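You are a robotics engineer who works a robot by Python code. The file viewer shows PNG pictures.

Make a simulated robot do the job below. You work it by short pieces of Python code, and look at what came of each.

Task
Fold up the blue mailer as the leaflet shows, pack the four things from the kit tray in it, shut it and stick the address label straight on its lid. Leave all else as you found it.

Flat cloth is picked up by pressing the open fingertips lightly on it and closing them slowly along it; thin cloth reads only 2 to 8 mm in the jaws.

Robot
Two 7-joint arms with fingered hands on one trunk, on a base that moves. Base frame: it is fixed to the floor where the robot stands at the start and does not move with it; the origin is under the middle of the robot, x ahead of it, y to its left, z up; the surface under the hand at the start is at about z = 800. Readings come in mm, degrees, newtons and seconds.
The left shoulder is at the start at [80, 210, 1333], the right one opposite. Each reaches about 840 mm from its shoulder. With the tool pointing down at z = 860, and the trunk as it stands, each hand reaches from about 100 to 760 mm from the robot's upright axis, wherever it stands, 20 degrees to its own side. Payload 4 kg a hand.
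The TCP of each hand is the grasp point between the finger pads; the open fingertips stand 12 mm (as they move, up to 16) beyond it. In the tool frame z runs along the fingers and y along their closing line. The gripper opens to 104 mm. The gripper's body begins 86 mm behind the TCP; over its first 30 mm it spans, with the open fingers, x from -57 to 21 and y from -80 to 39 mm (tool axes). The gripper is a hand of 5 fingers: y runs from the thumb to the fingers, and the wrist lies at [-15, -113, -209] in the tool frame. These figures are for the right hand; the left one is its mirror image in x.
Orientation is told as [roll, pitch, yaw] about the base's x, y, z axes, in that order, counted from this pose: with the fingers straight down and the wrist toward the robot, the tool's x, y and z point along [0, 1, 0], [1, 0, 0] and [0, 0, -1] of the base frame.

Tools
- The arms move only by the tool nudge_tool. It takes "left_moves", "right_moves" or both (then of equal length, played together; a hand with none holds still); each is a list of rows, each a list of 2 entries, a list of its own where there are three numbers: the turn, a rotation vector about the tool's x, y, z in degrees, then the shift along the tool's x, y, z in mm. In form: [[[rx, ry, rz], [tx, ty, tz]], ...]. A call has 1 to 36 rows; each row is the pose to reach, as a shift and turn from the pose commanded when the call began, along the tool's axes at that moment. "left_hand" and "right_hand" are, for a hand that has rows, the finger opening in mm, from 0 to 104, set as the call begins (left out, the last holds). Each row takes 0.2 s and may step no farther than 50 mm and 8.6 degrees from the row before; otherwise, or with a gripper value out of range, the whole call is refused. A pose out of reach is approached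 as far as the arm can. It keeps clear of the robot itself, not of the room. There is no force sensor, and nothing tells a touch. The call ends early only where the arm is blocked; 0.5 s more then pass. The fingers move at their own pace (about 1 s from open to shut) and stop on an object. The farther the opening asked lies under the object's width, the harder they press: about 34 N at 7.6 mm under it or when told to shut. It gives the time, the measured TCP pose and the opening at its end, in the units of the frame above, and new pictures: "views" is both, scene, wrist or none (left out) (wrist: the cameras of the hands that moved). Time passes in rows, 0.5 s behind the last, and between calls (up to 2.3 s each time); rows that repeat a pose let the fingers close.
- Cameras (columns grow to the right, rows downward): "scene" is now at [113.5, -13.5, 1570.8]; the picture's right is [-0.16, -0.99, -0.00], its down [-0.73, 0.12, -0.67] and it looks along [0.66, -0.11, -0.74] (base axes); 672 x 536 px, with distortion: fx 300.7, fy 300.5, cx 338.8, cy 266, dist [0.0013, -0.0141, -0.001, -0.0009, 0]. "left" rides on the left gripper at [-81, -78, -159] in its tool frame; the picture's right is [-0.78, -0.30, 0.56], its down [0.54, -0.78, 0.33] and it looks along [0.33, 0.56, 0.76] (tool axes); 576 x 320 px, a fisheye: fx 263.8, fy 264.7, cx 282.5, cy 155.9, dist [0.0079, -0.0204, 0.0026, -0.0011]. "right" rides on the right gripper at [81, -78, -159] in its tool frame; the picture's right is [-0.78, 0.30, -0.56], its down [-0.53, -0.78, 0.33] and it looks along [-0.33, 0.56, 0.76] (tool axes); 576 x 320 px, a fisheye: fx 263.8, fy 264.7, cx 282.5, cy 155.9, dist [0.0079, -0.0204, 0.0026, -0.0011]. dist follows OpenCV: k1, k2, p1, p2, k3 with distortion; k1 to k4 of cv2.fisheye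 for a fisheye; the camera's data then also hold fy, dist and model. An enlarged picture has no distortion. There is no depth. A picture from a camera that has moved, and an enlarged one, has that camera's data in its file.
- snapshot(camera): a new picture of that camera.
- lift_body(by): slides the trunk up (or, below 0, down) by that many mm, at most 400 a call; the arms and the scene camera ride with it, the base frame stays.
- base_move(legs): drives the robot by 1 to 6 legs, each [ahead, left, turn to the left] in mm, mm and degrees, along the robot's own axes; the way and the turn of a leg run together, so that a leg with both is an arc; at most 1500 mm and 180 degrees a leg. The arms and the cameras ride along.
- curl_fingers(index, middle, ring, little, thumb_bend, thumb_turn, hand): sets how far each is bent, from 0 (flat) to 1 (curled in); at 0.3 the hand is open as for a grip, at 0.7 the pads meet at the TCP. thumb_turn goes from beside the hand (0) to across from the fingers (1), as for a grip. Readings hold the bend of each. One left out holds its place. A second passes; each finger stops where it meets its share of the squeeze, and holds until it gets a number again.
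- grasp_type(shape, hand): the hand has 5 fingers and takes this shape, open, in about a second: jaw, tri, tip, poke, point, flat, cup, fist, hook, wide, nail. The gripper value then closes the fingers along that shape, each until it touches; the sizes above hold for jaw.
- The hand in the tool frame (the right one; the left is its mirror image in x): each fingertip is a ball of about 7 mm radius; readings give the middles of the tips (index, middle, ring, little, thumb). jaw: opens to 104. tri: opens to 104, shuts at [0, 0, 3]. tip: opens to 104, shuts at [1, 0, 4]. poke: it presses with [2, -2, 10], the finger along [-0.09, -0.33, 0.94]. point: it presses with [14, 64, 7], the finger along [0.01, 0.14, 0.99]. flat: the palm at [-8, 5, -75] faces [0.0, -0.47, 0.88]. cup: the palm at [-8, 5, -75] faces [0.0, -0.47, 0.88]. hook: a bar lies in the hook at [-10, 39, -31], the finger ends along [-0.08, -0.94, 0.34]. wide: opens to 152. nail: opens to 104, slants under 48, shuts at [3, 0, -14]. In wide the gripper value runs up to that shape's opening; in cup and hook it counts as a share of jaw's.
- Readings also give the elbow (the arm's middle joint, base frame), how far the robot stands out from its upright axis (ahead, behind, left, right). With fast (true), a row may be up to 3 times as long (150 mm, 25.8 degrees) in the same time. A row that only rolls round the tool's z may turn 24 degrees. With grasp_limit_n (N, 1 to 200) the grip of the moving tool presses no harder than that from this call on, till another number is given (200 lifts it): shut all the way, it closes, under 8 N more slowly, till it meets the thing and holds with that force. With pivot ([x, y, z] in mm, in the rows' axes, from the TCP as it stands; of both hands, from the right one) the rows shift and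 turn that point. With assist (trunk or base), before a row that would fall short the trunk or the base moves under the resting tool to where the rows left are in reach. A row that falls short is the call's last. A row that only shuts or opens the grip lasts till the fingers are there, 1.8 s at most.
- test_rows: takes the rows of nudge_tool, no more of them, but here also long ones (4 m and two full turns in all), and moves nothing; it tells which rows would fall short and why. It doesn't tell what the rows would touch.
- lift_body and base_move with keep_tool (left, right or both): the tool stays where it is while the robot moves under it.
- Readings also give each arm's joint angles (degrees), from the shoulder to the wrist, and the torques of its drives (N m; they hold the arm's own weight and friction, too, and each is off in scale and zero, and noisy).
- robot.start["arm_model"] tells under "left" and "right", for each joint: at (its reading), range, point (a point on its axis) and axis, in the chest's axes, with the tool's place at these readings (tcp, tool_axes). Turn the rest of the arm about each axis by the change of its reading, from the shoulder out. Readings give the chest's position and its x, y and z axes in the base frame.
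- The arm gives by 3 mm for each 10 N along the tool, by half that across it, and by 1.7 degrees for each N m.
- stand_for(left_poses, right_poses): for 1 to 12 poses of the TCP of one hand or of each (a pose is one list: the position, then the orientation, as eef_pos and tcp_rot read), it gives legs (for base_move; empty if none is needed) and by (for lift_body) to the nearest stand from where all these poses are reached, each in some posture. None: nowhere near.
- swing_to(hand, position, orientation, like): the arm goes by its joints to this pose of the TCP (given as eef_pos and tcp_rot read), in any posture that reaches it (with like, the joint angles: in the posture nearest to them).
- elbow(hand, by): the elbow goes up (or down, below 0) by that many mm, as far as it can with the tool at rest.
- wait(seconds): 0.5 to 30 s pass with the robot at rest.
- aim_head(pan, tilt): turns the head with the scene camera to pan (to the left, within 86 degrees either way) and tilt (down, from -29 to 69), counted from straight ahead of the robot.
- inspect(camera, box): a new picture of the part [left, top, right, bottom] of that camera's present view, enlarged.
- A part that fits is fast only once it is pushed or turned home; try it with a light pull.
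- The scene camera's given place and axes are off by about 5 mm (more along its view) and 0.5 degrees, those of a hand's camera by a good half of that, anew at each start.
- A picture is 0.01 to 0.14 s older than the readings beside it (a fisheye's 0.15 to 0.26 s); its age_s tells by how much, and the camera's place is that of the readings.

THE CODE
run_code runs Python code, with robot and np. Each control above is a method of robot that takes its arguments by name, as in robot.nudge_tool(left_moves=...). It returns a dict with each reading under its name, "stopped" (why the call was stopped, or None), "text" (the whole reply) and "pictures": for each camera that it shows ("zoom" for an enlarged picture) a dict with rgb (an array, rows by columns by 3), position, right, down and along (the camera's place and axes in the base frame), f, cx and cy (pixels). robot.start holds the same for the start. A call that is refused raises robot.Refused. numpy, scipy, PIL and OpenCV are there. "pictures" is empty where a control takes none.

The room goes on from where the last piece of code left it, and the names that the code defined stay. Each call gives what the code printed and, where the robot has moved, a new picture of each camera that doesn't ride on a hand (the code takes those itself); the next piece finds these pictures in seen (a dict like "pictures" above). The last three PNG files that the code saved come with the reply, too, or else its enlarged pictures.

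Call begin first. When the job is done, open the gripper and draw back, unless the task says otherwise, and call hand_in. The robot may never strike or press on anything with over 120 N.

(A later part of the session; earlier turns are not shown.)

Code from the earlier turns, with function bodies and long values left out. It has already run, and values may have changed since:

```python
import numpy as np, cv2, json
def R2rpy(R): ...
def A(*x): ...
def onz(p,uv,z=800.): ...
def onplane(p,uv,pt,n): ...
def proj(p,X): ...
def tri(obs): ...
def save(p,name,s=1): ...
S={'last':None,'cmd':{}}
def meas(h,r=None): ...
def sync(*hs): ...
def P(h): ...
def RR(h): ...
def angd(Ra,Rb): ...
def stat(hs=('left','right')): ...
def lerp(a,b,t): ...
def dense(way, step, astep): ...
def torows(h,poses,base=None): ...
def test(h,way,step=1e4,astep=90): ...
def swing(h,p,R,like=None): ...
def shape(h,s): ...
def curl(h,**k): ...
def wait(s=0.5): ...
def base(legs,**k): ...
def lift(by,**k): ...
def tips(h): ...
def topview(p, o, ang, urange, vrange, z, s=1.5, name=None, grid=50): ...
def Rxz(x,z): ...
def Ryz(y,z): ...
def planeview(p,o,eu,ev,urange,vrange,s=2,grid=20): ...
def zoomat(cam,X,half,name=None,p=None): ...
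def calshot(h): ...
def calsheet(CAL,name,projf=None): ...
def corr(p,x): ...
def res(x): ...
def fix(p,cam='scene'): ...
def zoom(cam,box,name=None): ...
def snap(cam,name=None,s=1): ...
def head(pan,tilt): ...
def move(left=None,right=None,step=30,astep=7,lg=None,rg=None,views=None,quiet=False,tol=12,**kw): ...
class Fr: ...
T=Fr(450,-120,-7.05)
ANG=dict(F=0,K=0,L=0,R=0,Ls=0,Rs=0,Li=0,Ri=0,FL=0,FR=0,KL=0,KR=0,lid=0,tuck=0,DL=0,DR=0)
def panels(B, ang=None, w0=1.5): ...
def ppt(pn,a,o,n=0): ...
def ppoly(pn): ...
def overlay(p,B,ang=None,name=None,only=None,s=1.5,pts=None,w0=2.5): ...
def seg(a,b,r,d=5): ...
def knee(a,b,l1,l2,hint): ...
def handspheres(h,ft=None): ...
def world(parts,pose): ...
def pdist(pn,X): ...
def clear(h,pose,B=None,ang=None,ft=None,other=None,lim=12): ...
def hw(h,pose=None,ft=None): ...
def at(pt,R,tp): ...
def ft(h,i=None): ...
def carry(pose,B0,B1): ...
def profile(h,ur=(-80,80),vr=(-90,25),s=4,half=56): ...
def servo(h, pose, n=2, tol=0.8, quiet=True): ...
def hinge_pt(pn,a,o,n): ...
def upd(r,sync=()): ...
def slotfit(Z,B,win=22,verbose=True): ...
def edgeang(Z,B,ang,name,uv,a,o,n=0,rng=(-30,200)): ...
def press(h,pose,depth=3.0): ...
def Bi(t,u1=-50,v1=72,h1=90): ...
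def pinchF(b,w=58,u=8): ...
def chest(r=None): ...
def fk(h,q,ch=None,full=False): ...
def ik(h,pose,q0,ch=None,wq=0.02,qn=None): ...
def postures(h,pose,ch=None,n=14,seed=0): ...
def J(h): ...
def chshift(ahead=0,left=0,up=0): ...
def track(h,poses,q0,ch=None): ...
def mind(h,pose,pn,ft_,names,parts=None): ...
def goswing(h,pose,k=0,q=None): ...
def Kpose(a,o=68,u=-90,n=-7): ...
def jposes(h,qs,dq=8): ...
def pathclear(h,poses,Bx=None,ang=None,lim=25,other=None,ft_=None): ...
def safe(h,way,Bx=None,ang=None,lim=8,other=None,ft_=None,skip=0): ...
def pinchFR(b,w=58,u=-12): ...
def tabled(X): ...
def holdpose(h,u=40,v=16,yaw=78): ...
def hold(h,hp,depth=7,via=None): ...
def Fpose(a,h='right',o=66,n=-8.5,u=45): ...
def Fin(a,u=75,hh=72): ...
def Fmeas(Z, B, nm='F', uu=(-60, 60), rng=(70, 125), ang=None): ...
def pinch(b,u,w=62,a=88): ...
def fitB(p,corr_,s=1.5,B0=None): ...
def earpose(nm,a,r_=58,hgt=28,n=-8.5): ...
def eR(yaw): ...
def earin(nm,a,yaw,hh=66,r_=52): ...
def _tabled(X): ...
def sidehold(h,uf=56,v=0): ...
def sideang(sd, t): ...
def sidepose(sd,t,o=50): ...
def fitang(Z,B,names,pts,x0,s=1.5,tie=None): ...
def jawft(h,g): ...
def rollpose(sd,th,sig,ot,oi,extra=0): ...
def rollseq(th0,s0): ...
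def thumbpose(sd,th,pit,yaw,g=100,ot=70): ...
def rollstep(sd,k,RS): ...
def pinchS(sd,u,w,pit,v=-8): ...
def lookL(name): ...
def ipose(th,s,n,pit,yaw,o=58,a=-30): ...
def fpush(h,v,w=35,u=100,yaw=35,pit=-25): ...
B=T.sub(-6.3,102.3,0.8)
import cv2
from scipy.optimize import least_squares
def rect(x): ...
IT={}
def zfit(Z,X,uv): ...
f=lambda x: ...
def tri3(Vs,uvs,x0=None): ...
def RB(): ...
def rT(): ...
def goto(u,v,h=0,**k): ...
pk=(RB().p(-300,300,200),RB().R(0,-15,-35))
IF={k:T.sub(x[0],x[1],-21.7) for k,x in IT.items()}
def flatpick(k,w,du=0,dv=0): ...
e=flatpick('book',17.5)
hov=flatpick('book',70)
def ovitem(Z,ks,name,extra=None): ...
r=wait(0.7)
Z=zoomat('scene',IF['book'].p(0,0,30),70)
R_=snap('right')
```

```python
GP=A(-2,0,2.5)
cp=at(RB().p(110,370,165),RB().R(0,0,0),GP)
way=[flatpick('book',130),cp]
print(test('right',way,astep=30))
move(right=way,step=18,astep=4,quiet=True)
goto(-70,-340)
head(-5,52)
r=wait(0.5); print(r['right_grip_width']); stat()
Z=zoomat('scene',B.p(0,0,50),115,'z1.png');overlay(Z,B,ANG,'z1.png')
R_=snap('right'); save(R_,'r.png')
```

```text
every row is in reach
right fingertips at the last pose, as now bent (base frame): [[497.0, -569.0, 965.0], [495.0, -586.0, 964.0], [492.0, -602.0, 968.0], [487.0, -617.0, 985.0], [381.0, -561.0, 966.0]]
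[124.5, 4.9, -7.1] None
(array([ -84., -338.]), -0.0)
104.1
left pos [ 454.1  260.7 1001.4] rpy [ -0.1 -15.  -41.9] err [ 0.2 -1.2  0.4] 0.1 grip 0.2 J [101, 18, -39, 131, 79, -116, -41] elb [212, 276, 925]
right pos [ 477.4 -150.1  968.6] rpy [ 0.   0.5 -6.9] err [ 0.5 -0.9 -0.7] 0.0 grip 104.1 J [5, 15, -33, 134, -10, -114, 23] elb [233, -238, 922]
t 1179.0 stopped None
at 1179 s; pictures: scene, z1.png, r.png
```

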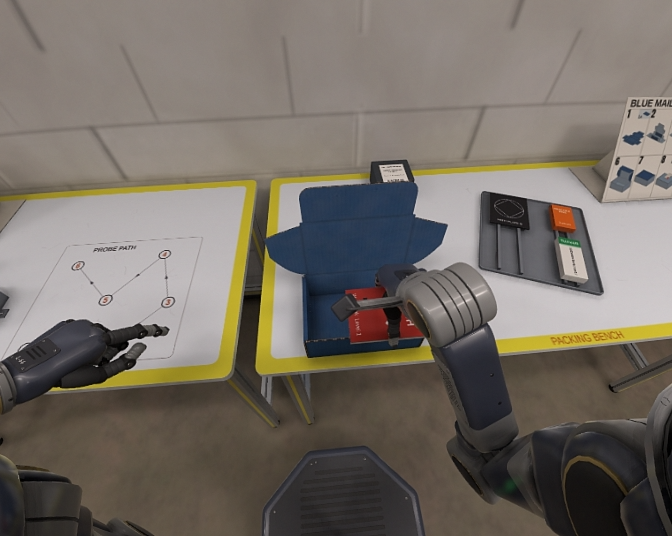

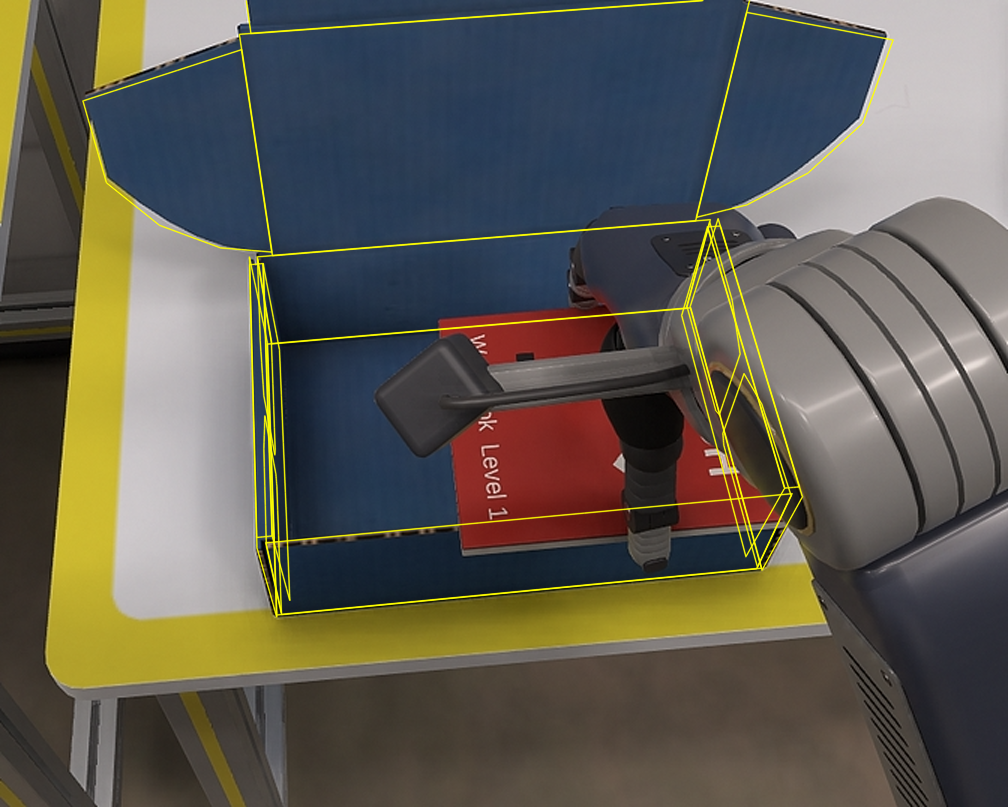

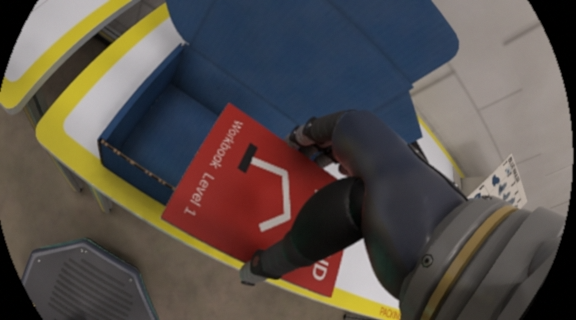

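```python
def put(w,u=0,v=-2,pit=0): return at(B.p(u,v,w),B.R(0,pit,0),GP)
for w in (150,100,70,40,12):
    print(w,clear('right',put(w),B,ANG,lim=12))
print(test('right',[put(150),put(12)],astep=30))
move(right=[put(150),put(105)],step=15,quiet=True); servo('right',put(105))
print(B.inv(tips('right')))
Z=zoomat('scene',B.p(0,0,50),115,'z1.png');overlay(Z,B,ANG,'z1.png',only=['F','K'])
R_=snap('right'); save(R_,'r.png')
```

```text
150 
100 
70 thumb/F:9 little/lid:12
40 thumb/F:10 little/K:11 little/lid:12
12 middle/base:0 index/base:2 thumb/base:2 middle/table:3 ring/base:4 index/table:5 thumb/table:5
every row is in reach
right fingertips at the last pose, as now bent (base frame): [[608.0, -125.0, 811.0], [606.0, -142.0, 810.0], [604.0, -158.0, 814.0], [599.0, -173.0, 831.0], [493.0, -118.0, 812.0]]
[[ -7.9  55.7 104.9]
 [  9.2  55.6 103.1]
 [ 25.6  55.  107.2]
 [ 41.4  51.2 124.3]
 [ -1.7 -59.6 106.8]]
at 1181 s; pictures: scene, z1.png, r.png
```

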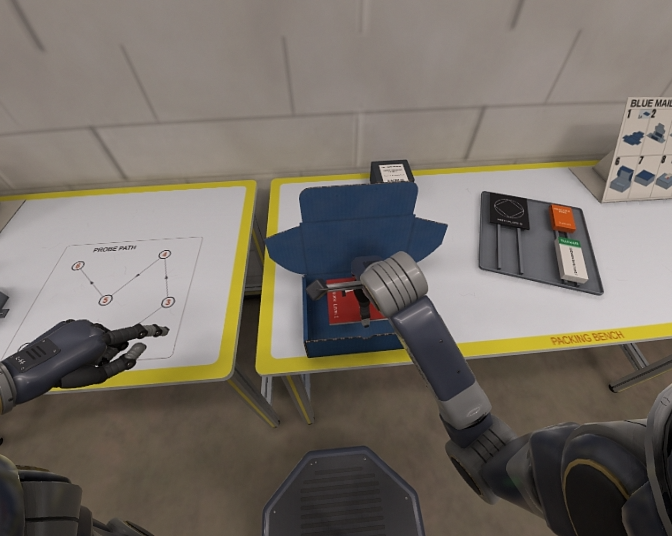

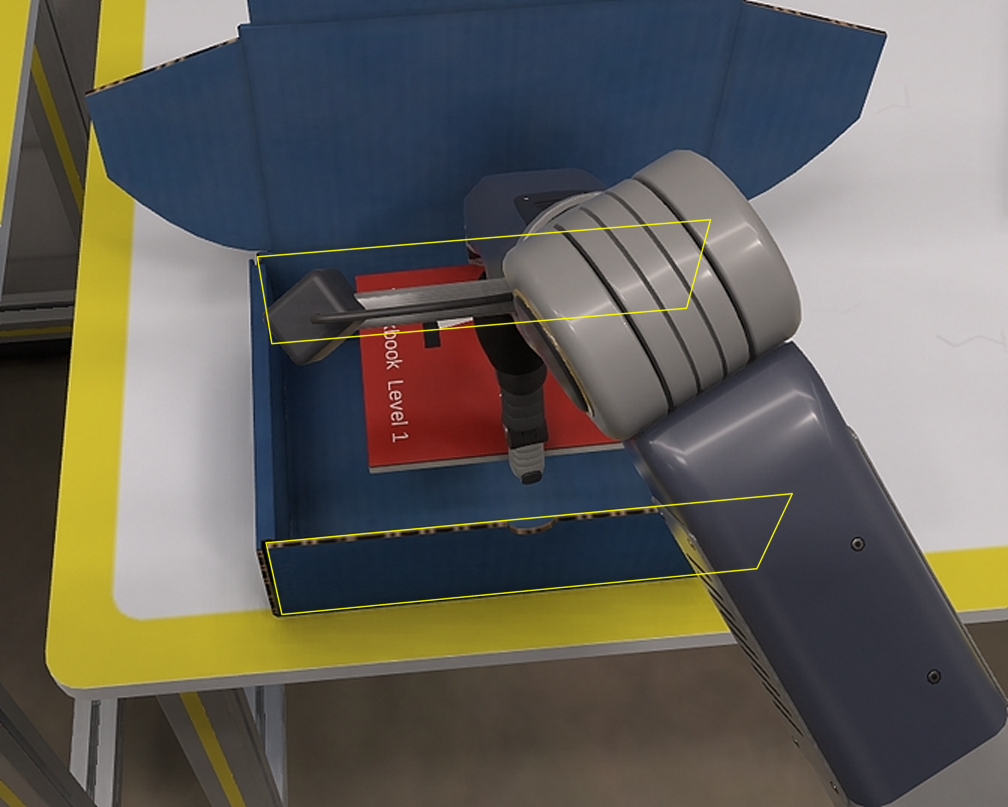

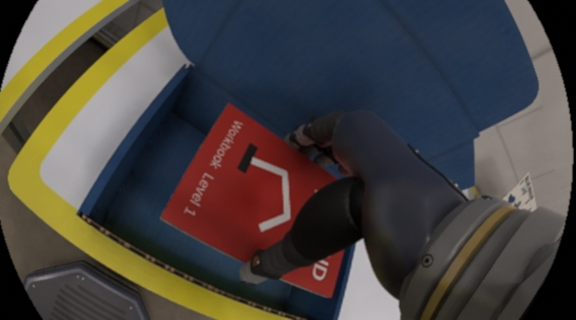

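```python
move(right=[put(25,v=0)],step=12,quiet=True); servo('right',put(25,v=0),n=1)
move(right=[put(11.5,v=0)],step=5,quiet=True); print(B.inv(tips('right')))
move(right=[None]*3,rg=112,quiet=True); r=wait(0.5); print(r['right_grip_width'],B.inv(tips('right')))
R_=snap('right'); save(R_,'r.png')
move(right=[put(30,v=0),put(150,v=-2)],step=14,quiet=True)
cp=at(RB().p(230,360,175),RB().R(0,0,35),GP)
move(right=[cp],step=25,quiet=True)
Z=zoomat('scene',B.p(0,0,50),115,'z1.png');overlay(Z,B,ANG,'z1.png',only=['F','K'])
```

```text
[[ -7.2  58.1  12.1]
 [ 10.1  57.7  10.7]
 [ 25.5  57.2  14.1]
 [ 41.4  52.7  31.8]
 [ -1.7 -57.9  13. ]]
112.3 [[ -6.6  60.   12.7]
 [  9.3  61.2  11. ]
 [ 26.8  60.1  13.7]
 [ 41.2  54.4  31.2]
 [ -1.5 -62.4  13.4]]
at 1192 s; pictures: scene, r.png, z1.png
```

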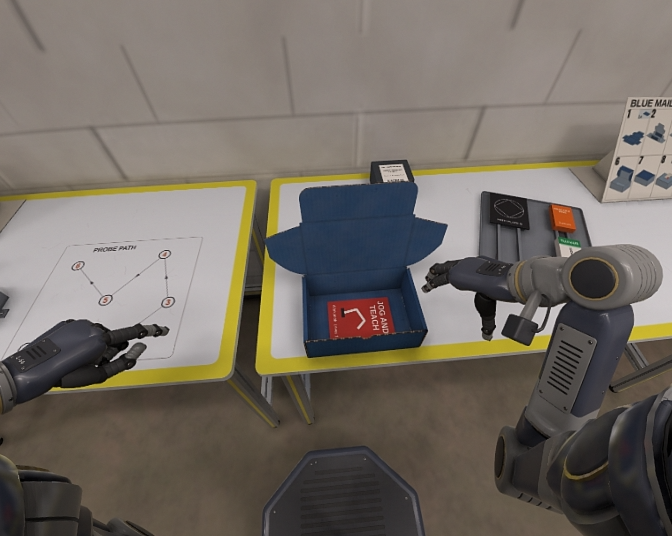

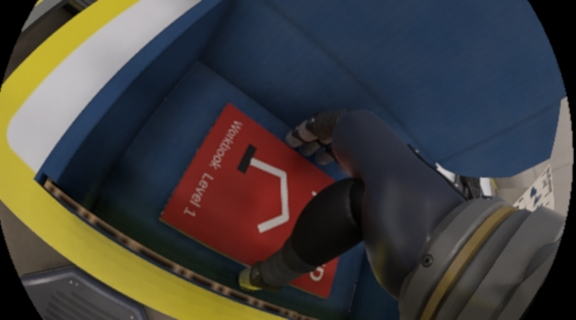

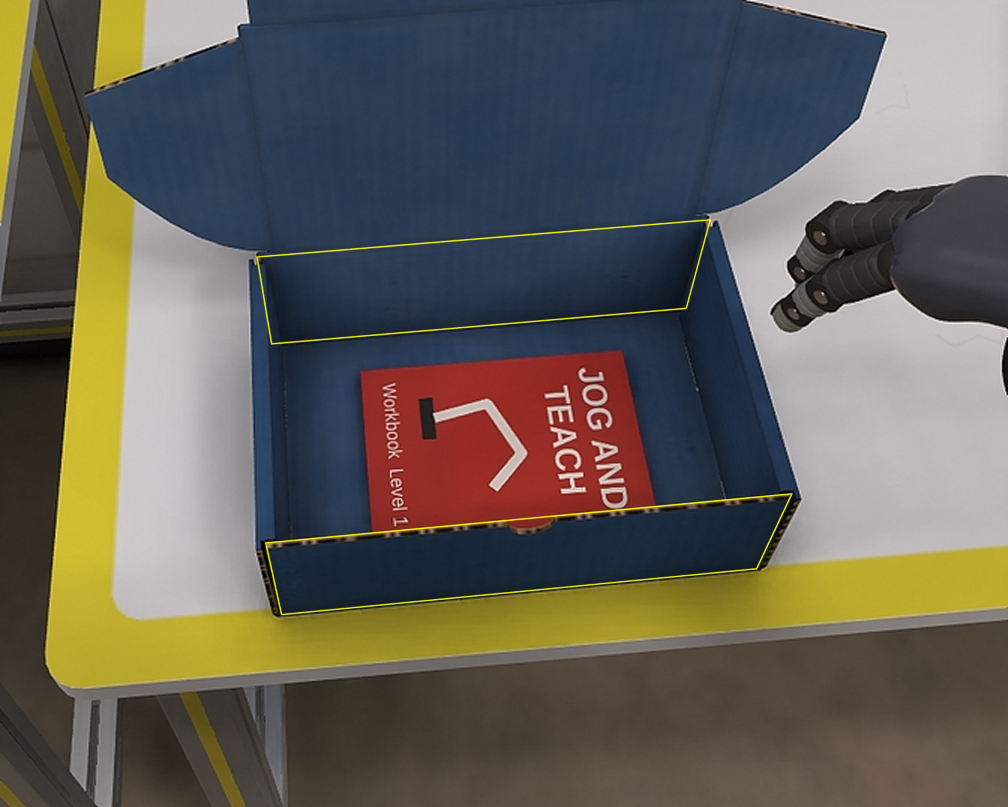

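```python
print(B.inv(onz(Z,(np.array([[361,371],[623,351]])+.5)/1.5-.5,809.5)))
goto(400,-300)
e=flatpick('plate',16.5); hov=flatpick('plate',60)
print(test('right',[flatpick('plate',130),hov,e],astep=30))
def p6(ps): return [float(x) for x in list(ps[0])+list(R2rpy(ps[1]))]
print(robot.stand_for(right_poses=[p6(e),p6(flatpick('plate',100))])['text'][:300])
print(S['last']['stands out'],S['last']['trunk travel left (down, up)'])
```

```text
[[-71.   52.3   9.5]
 [ 77.1  50.4   9.5]]
[106.3, -480.4, -7.0] None
(array([ 400., -297.]), 0.0)
right hand would fall short: row 2, 3, 4 (row 2: joint 4 at its end (1 is at the shoulder); short by 14.0 mm and 1.0 degrees; no clear posture reaches the last pose from here; it does with the base 100.0 mm ahead and 0.0 to the left; it does with the tool turned by [-14.0, -26.0, 0.0] degrees about the base axes; with assist the robot looks for a place from which the rows are in reach)
right fingertips at the last pose, as now bent (base frame): [[832.0, -602.0, 819.0], [847.0, -609.0, 818.0], [862.0, -617.0, 822.0], [874.0, -627.0, 841.0], [776.0, -715.0, 820.0]]
legs: [[150.0, 0.0, 0.0]]
by: -100.0
[440.0, 270.0, 458.0, 350.0] [-590.0, 250.0]
at 1195 s; pictures: scene
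```

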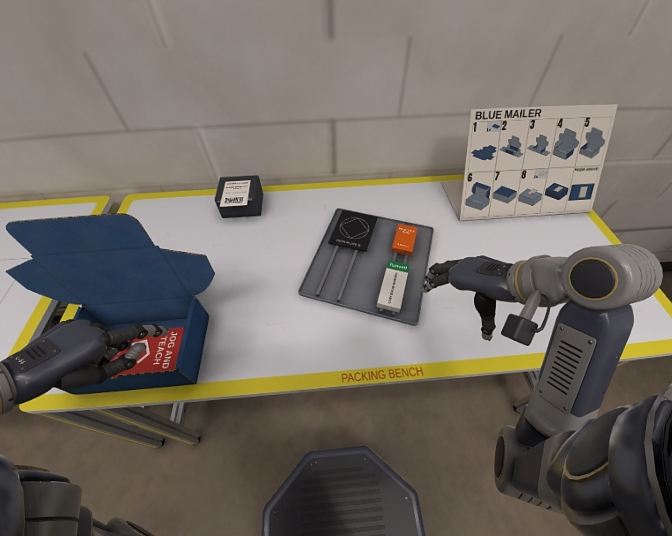

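```python
goto(450,-280,25)
head(-28,50)
t=test('right',[flatpick('plate',130),hov,e],astep=30); print(t)
if 'every row' in t:
    move(right=[flatpick('plate',130),hov],step=25,rg=122,quiet=True); servo('right',hov)
    stat(); print(IF['plate'].inv(tips('right')))
    Z=zoomat('scene',IF['plate'].p(0,0,30),60); ovitem(Z,['plate'],'z1.png',tips('right'))
```

```text
[121.6, -527.0, 16.7] None
(array([ 444., -276.]), 23.8)
every row is in reach
right fingertips at the last pose, as now bent (base frame): [[832.0, -600.0, 818.0], [847.0, -607.0, 817.0], [862.0, -615.0, 821.0], [874.0, -625.0, 840.0], [776.0, -713.0, 819.0]]
left pos [ 322.1 -158.7 1002.2] rpy [ -0.2 -14.9 -17.8] err [ 0.5  1.  -0.4] 0.1 grip 0.2 J [101, 18, -39, 131, 79, -116, -42] elb [93, -243, 926]
right pos [ 807.8 -658.7  861.7] rpy [-0.1  0.  60.9] err [0. 0. 0.] 0.0 grip 123.1 J [36, 50, -28, 52, 53, -78, -59] elb [468, -786, 1012]
t 1202.9 stopped None
[[-67.7  -7.7  64.8]
 [-68.1   9.2  62.8]
 [-68.2  26.4  66.7]
 [-66.9  41.9  87.1]
 [ 67.5  -2.   64.6]]
at 1203 s; pictures: scene, z1.png
```

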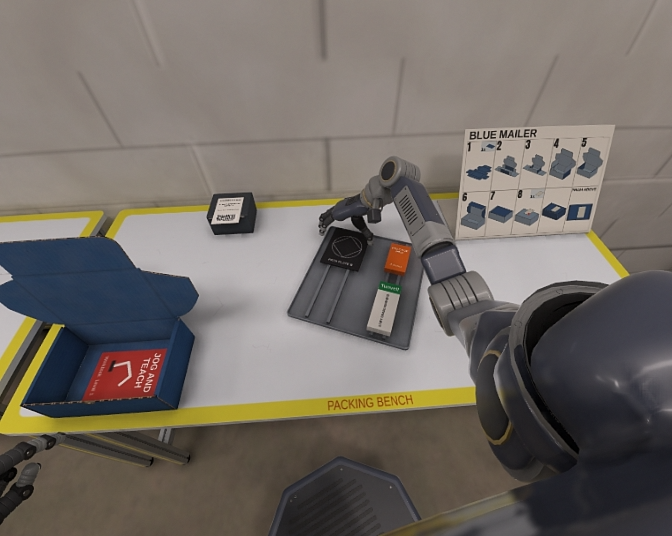

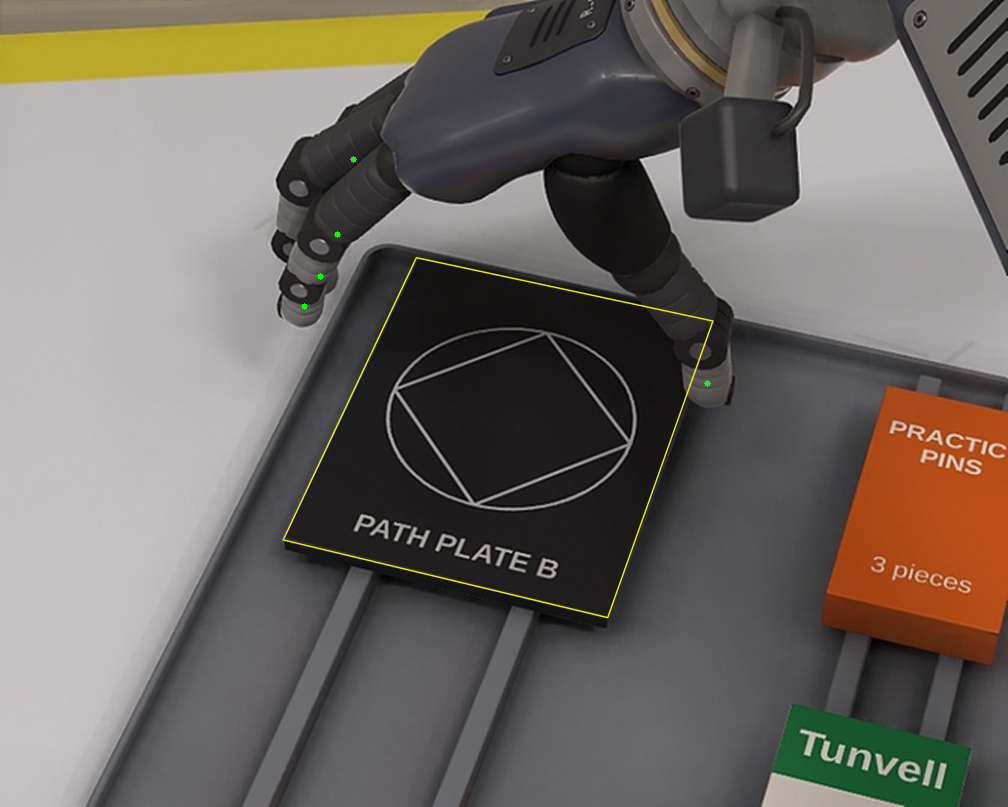

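```python
print('rim',IF['plate'].inv(onz(Z,(np.array([[165,680],[300,400]])+.5)/1.5-.5,811.7)))
e=flatpick('plate',16)
move(right=[flatpick('plate',33)],step=12,rg=119,quiet=True); servo('right',flatpick('plate',33))
move(right=[e],step=6,quiet=True); servo('right',e,n=1)
print(IF['plate'].inv(tips('right')))
move(right=[None]*4,rg=96,grasp_limit_n=22,quiet=True); r=wait(0.5)
print(r['right_grip_width'],IF['plate'].inv(tips('right')))
R_=snap('right'); save(R_,'r0.png')
move(right=[flatpick('plate',23),flatpick('plate',40)],step=5,quiet=True); r=wait(0.7)
print(r['right_grip_width'],IF['plate'].inv(tips('right')))
Z=zoomat('scene',IF['plate'].p(0,0,30),60)
IT['tmp']=IT['plate']+np.array([0,0,0,0,0,24])
ovitem(Z,['tmp'],'z1.png',tips('right'))
R_=snap('right'); save(R_,'r.png')
```

```text
rim [[ -73.1 -129.8   11.7]
 [ -74.2   -1.5   11.7]]
[[-65.7 -10.3  18. ]
 [-65.6   6.4  17.5]
 [-66.6  22.1  21.7]
 [-64.5  38.7  41.2]
 [ 67.1  -5.4  19.8]]
102.9 [[-61.1 -10.5  18.2]
 [-60.5   7.3  19. ]
 [-61.2  22.4  22.2]
 [-51.1  37.9  35.9]
 [ 58.7  -4.8  21. ]]
96.1 [[-54.7  -5.5  38.5]
 [-54.3  10.4  38.1]
 [-55.4  25.7  41.7]
 [-53.9  42.9  59.1]
 [ 56.1  -0.3  39.5]]
at 1211 s; pictures: scene, r0.png, z1.png, r.png
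```

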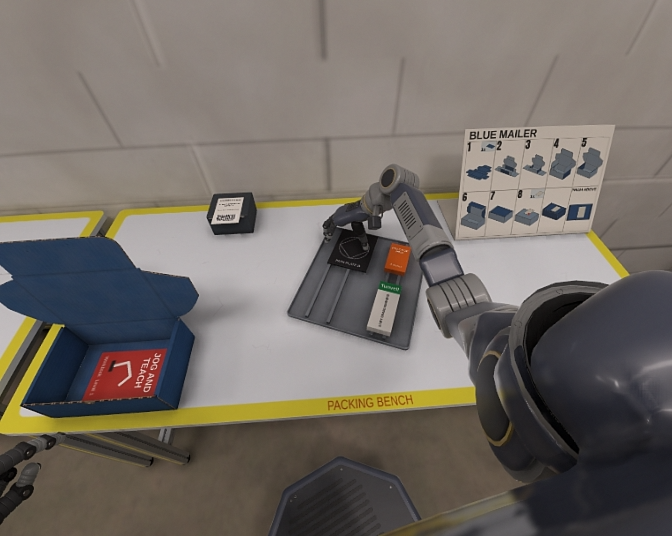

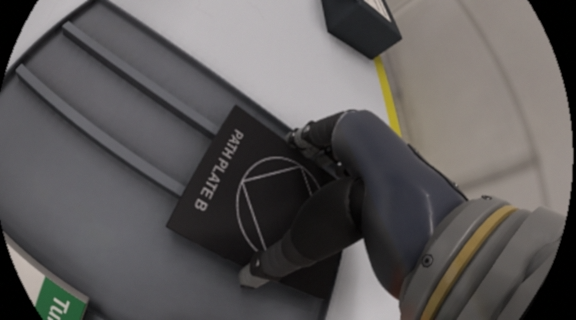

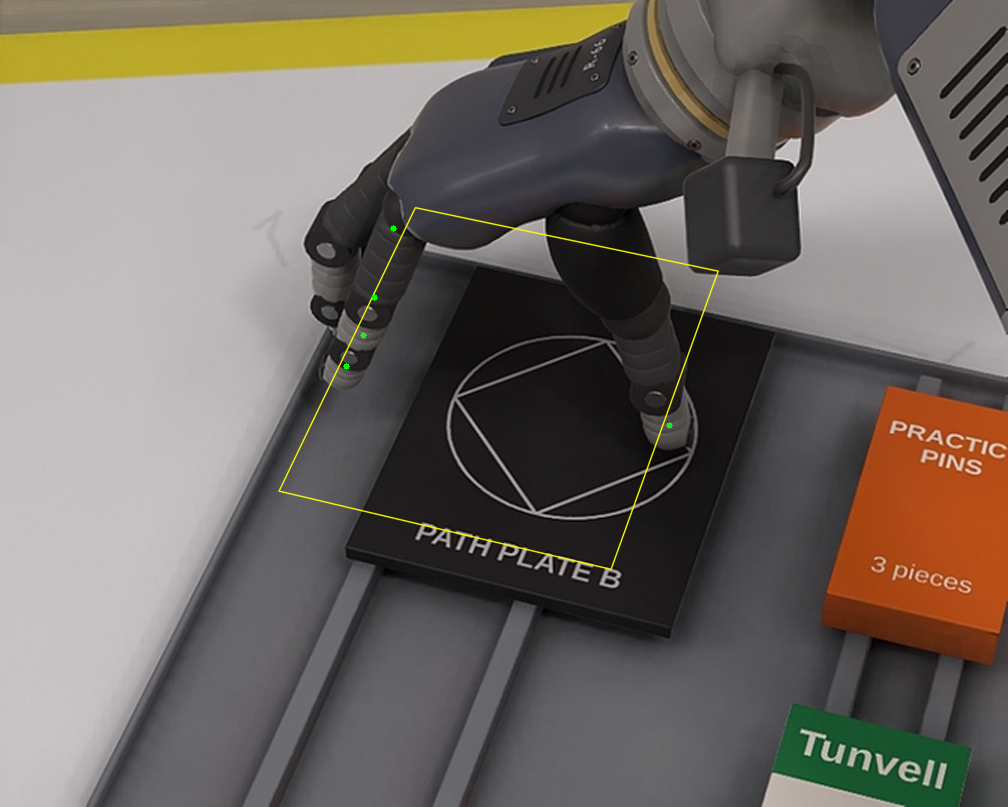

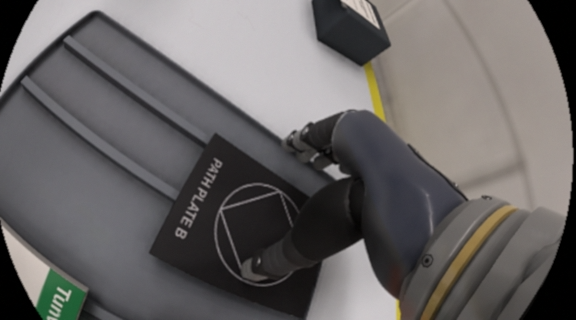

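```python
move(right=[flatpick('plate',75,du=22)],step=12,rg=122,quiet=True)
Z=zoomat('scene',IF['plate'].p(22,0,20),45,'z0.png')
def fititem(Z,k,uv,s=1.5,idx=(0,1,2,3)):
    x0=IT[k]
    f=lambda x:(((proj(Z,rect(np.r_[x,x0[3:]]))+.5)*s-.5)[list(idx)]-np.array(uv)).ravel()
    so=least_squares(f,x0[:3]); print(so.x.round(1),so.fun.round(1)); return np.r_[so.x,x0[3:]]
IT['tmp']=IT['plate'].copy(); IT['tmp'][:2]=T.inv(IF['plate'].p(22,0,0))[:2]
ovitem(Z,['tmp'],'z1.png')
```

```text
at 1213 s; pictures: scene, z0.png, z1.png
```

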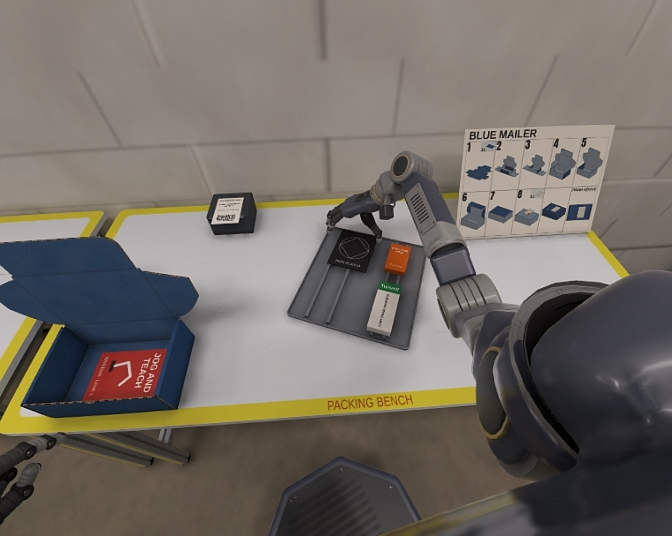

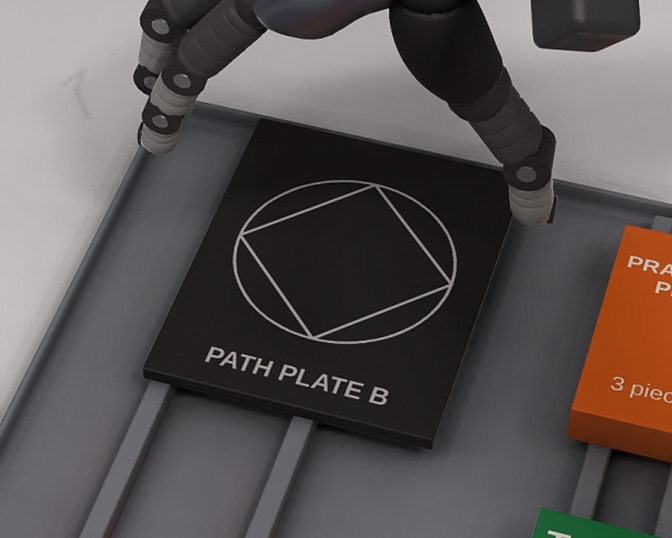

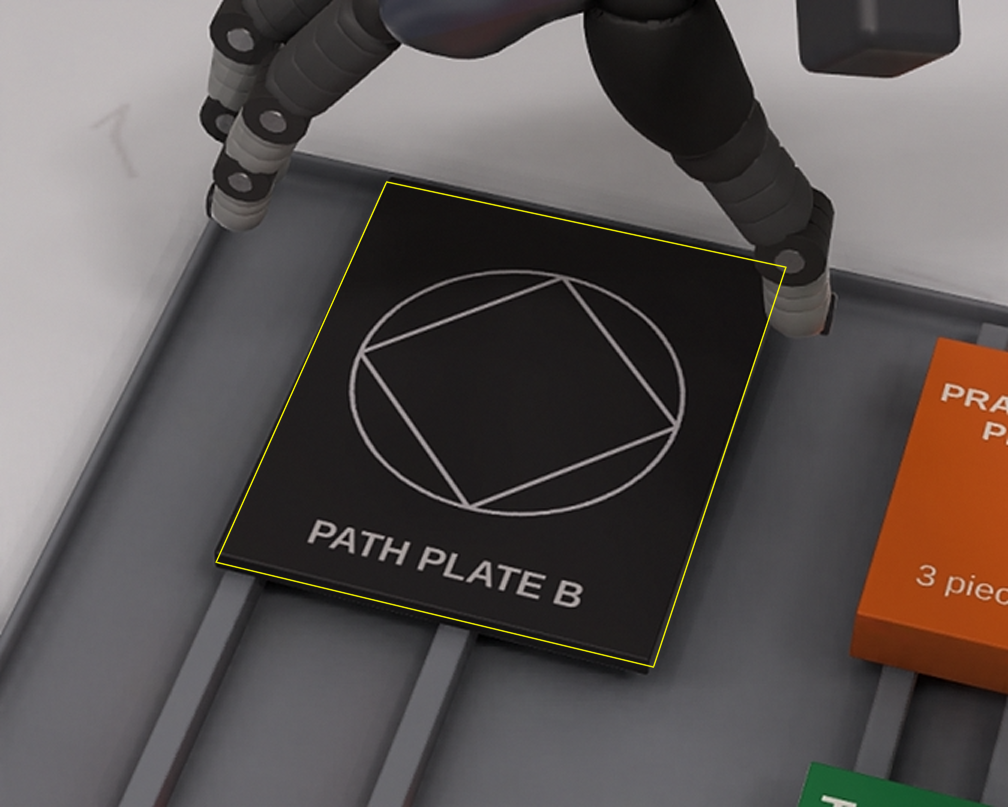

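```python
IT['plate']=fititem(Z,'tmp',[(217,549),(651,659),(391,176)],idx=(0,1,3))
IF['plate']=T.sub(*IT['plate'][:3])
def flatpick(k,w,du=0,dv=0,pit=0): return at(IF[k].p(du,dv,w),IF[k].R(0,pit,90),A(-3,0,2.5))
fp=lambda w,du=0: flatpick('plate',w,du,0,-0.8)
move(right=[fp(33,1)],step=12,rg=120,quiet=True); servo('right',fp(33,1))
move(right=[fp(12.5,1)],step=6,quiet=True); print(IF['plate'].inv(tips('right')))
move(right=[fp(12.5,-15)],step=4,quiet=True); servo('right',fp(12.5,-14),n=1); print(IF['plate'].inv(tips('right')))
Z=zoomat('scene',IF['plate'].p(-10,0,20),45,'z0.png')
```

```text
[513.  417.4 -22.1] [-0.8  1.9  0.2 -0.1  0.6 -2.3]
[[-64.2 -10.1  18.5]
 [-64.8   6.6  17.2]
 [-66.   23.1  21.1]
 [-62.6  38.9  40.3]
 [ 70.   -4.5  17.6]]
[[-80.2  -7.9  18.8]
 [-80.8   8.8  17.5]
 [-82.   25.3  21.5]
 [-78.5  41.   40.7]
 [ 54.   -2.1  16.5]]
at 1218 s; pictures: scene, z0.png
```

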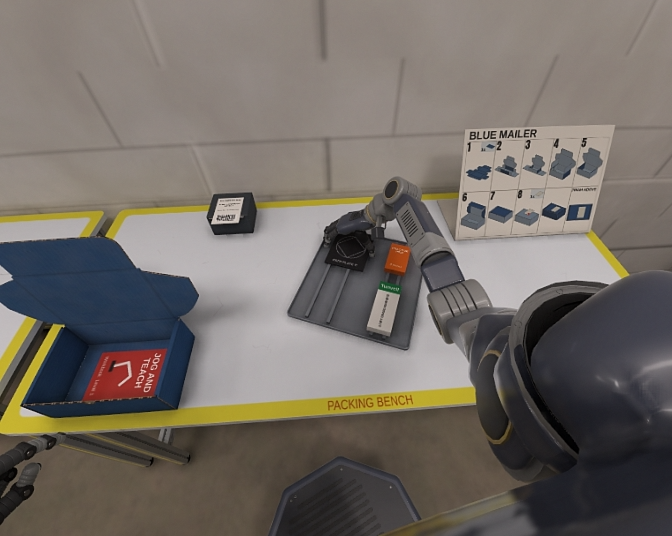

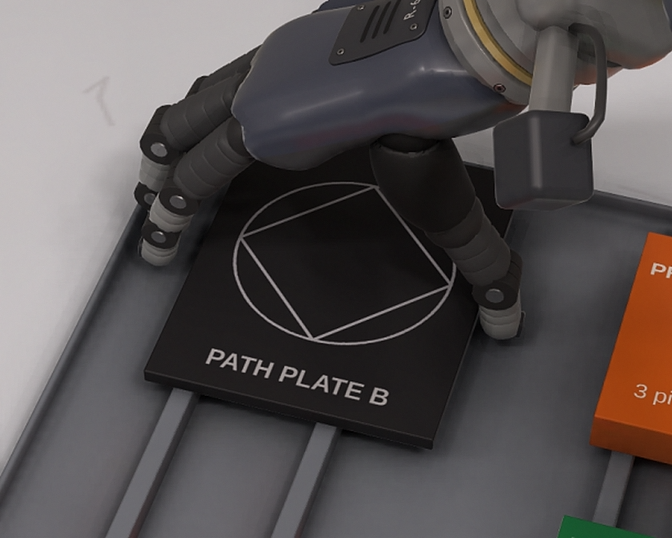

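```python
move(right=[None]*4,rg=98,grasp_limit_n=16,quiet=True); r=wait(0.5)
print(r['right_grip_width'],IF['plate'].inv(tips('right')))
Z=zoomat('scene',IF['plate'].p(-10,0,20),45,'z0.png')
R_=zoom('right',[150,80,370,310]); save(R_,'r0.png')
```

```text
99.0 [[-74.4  -7.2  18. ]
 [-75.6   9.3  18.2]
 [-74.3  25.8  20.1]
 [-68.4  40.9  38.1]
 [ 48.1  -2.2  15.5]]
at 1220 s; pictures: scene, z0.png, r0.png
```

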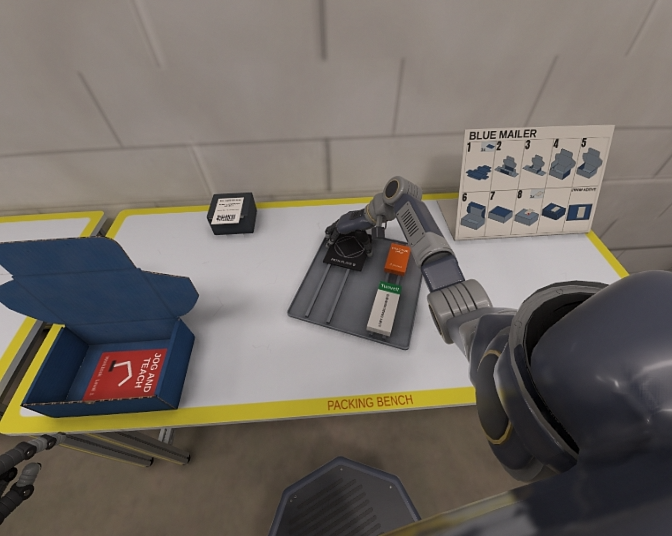

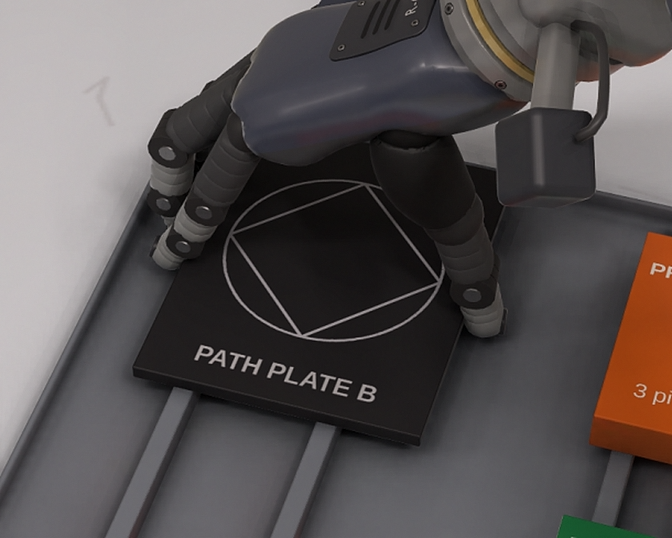

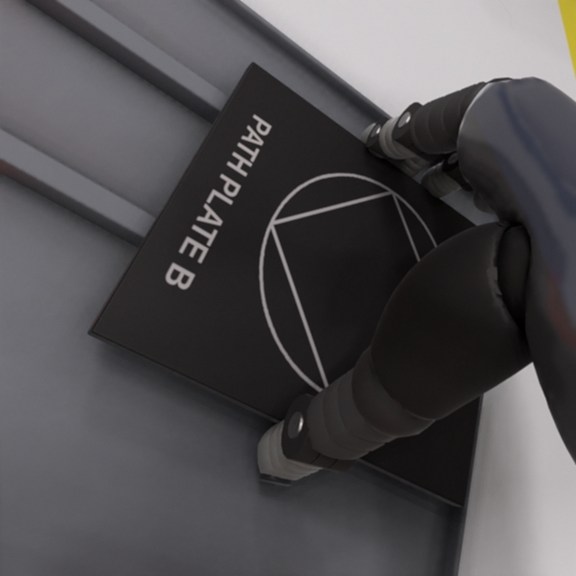

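```python
move(right=[fp(21,-14)],step=3,quiet=True); r=wait(0.7)
print(r['right_grip_width'],IF['plate'].inv(tips('right')))
Z=zoomat('scene',IF['plate'].p(-10,0,20),45,'z0.png')
R_=zoom('right',[150,80,370,310]); save(R_,'r0.png')
```

```text
101.1 [[-74.9  -8.7  22.3]
 [-75.2   8.3  21. ]
 [-75.4  24.1  24.1]
 [-68.2  40.1  40.8]
 [ 46.2  -3.1  20.9]]
at 1222 s; pictures: scene, z0.png, r0.png
```

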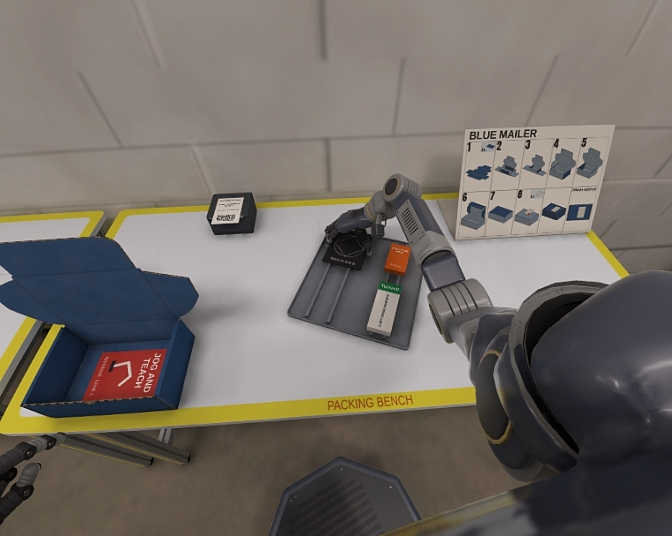

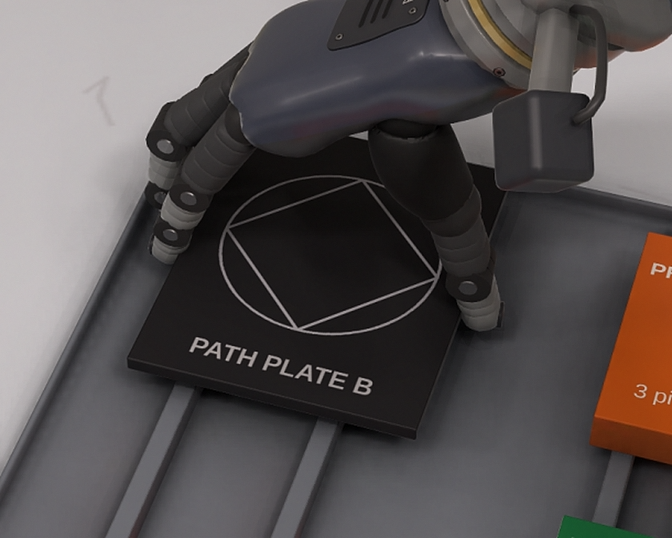

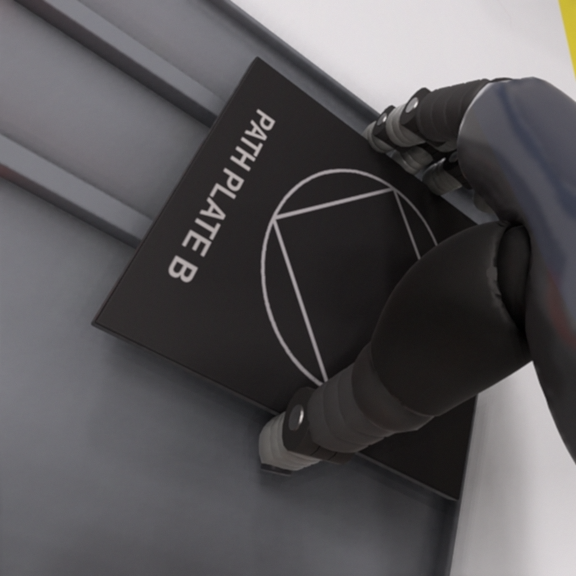

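```python
move(right=[fp(36,-14)],step=4,quiet=True); r=wait(0.5)
Ra=zoom('right',[150,80,370,310]); save(Ra,'r0.png')
r=wait(2)
print(r['right_grip_width'],IF['plate'].inv(tips('right')))
Z=zoomat('scene',IF['plate'].p(-10,0,30),45,'z0.png')
Rb=zoom('right',[150,80,370,310]); save(Rb,'r1.png')
```

```text
101.3 [[-76.4  -9.3  37.4]
 [-78.    7.2  35.5]
 [-77.3  24.6  39. ]
 [-70.6  39.2  56. ]
 [ 44.   -3.2  35.9]]
at 1225 s; pictures: scene, r0.png, z0.png, r1.png
```

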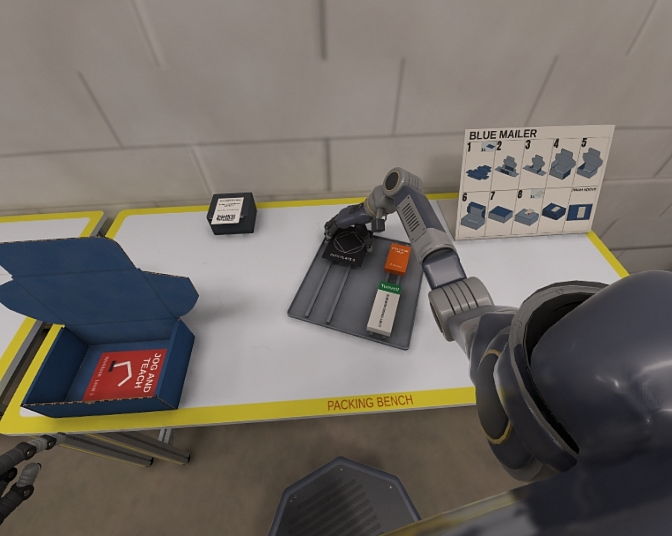

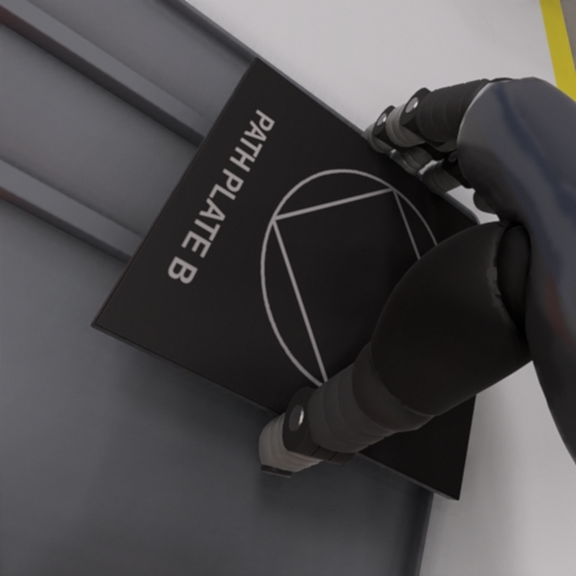

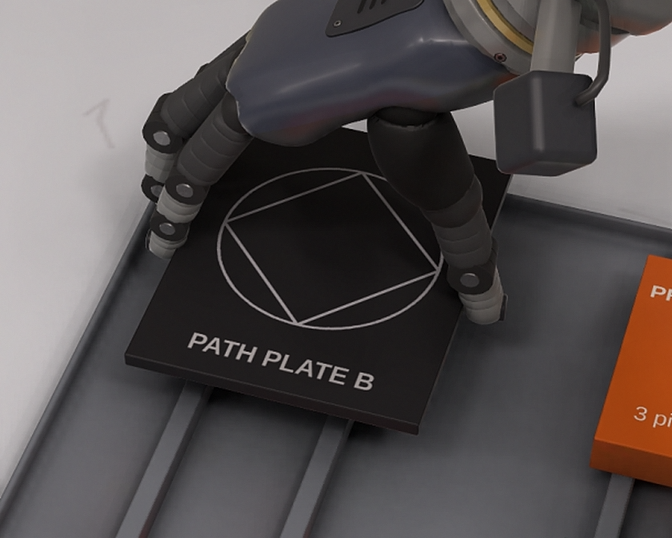

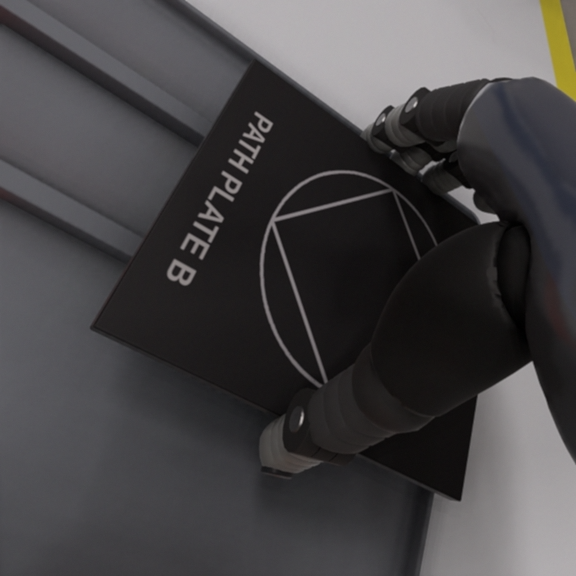

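```python
def shift(a,b,box):
    x0,y0,x1,y1=box; g=lambda p: cv2.cvtColor(np.asarray(p['rgb']),cv2.COLOR_RGB2GRAY).astype(np.float32)[y0:y1,x0:x1]
    w=cv2.createHanningWindow((x1-x0,y1-y0),cv2.CV_32F); return np.round(cv2.phaseCorrelate(g(a),g(b),w)[0],2)
prev=Ra
for i in range(3):
    if i: r=wait(2.5); Rb=zoom('right',[150,80,370,310])
    print(S['last']['right_grip_width'],'text',shift(Ra,Rb,(150,100,290,300)),'thumb',shift(Ra,Rb,(250,380,350,480)),'fing',shift(Ra,Rb,(360,80,450,170)),'palm',shift(Ra,Rb,(450,70,570,330)))
print(ft('right'))
```

```text
101.3 text [-1.4  2. ] thumb [0.3 1.2] fing [-0.8 -0. ] palm [-0.   0.2]
101.7 text [ 0.6 -1.4] thumb [ 0.1 -0.7] fing [ 0.2 -1. ] palm [-0.1  0.5]
101.7 text [-0.1 -1.1] thumb [ 0.1 -0.6] fing [-0.2 -0.8] palm [0.  0.5]
[[  5.4  60.4   0.9]
 [-11.4  60.9   2.7]
 [-27.1  61.5   0. ]
 [-43.1  54.9 -17.9]
 [  0.3 -59.9   1. ]]
at 1230 s; pictures: scene, 1172_zoom.png, 1174_zoom.png
```

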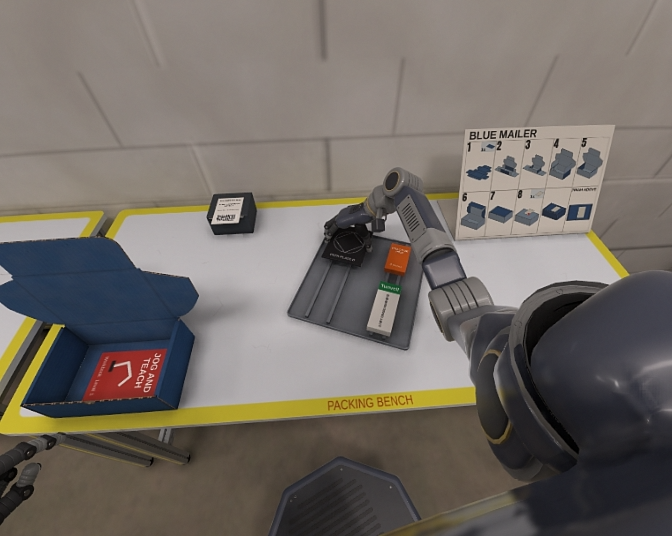

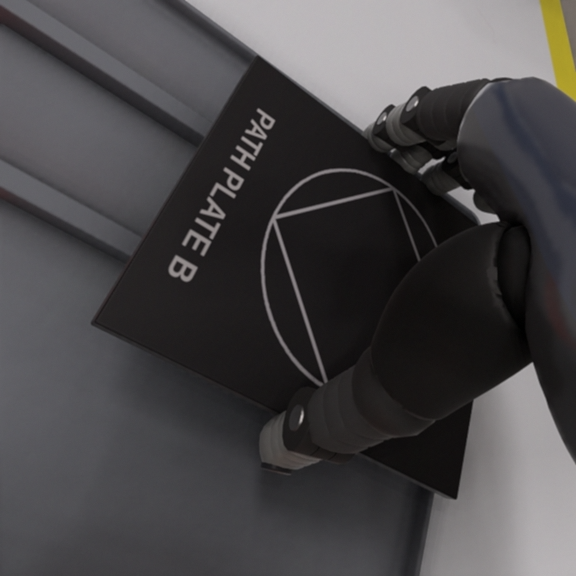

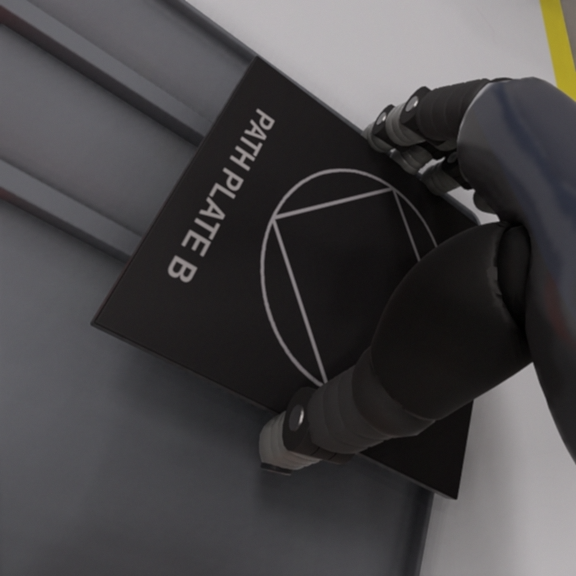

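```python
GP=A(-3,0,2.5)
way=[fp(52,-14),at(T.p(400,280,55),T.R(0,-0.8,50),GP),at(T.p(290,110,55),T.R(0,-0.8,25),GP)]
print(test('right',way,astep=30))
move(right=way,step=14,astep=3,quiet=True); print(S['last']['right_grip_width'])
goto(60,-340,0,keep_tool='right')
head(-5,52); stat()
Rb=zoom('right',[150,80,370,310]); save(Rb,'r1.png'); print(shift(Ra,Rb,(150,100,290,300)))
```

```text
every row is in reach
right fingertips at the last pose, as now bent (base frame): [[578.0, -393.0, 858.0], [583.0, -409.0, 857.0], [588.0, -424.0, 859.0], [587.0, -441.0, 877.0], [465.0, -436.0, 856.0]]
100.8
[188.9, -139.3, -7.1] None
(array([  51., -257.]), -0.0)
left pos [ 518.2  112.4 1003.8] rpy [ -0.1 -14.8 -42. ] err [-0.1 -0.4  0.1] 0.1 grip 0.2 J [101, 18, -39, 131, 79, -116, -41] elb [277, 130, 924]
right pos [ 520.9 -420.   859.4] rpy [-0.1 -0.4 17.3] err [-0.1 -0.3 -0.1] 0.0 grip 101.1 J [35, -8, -10, 123, 27, -90, -44] elb [195, -326, 919]
t 1247.0 stopped None
[-3.5  5.1]
at 1247 s; pictures: scene, r1.png
```

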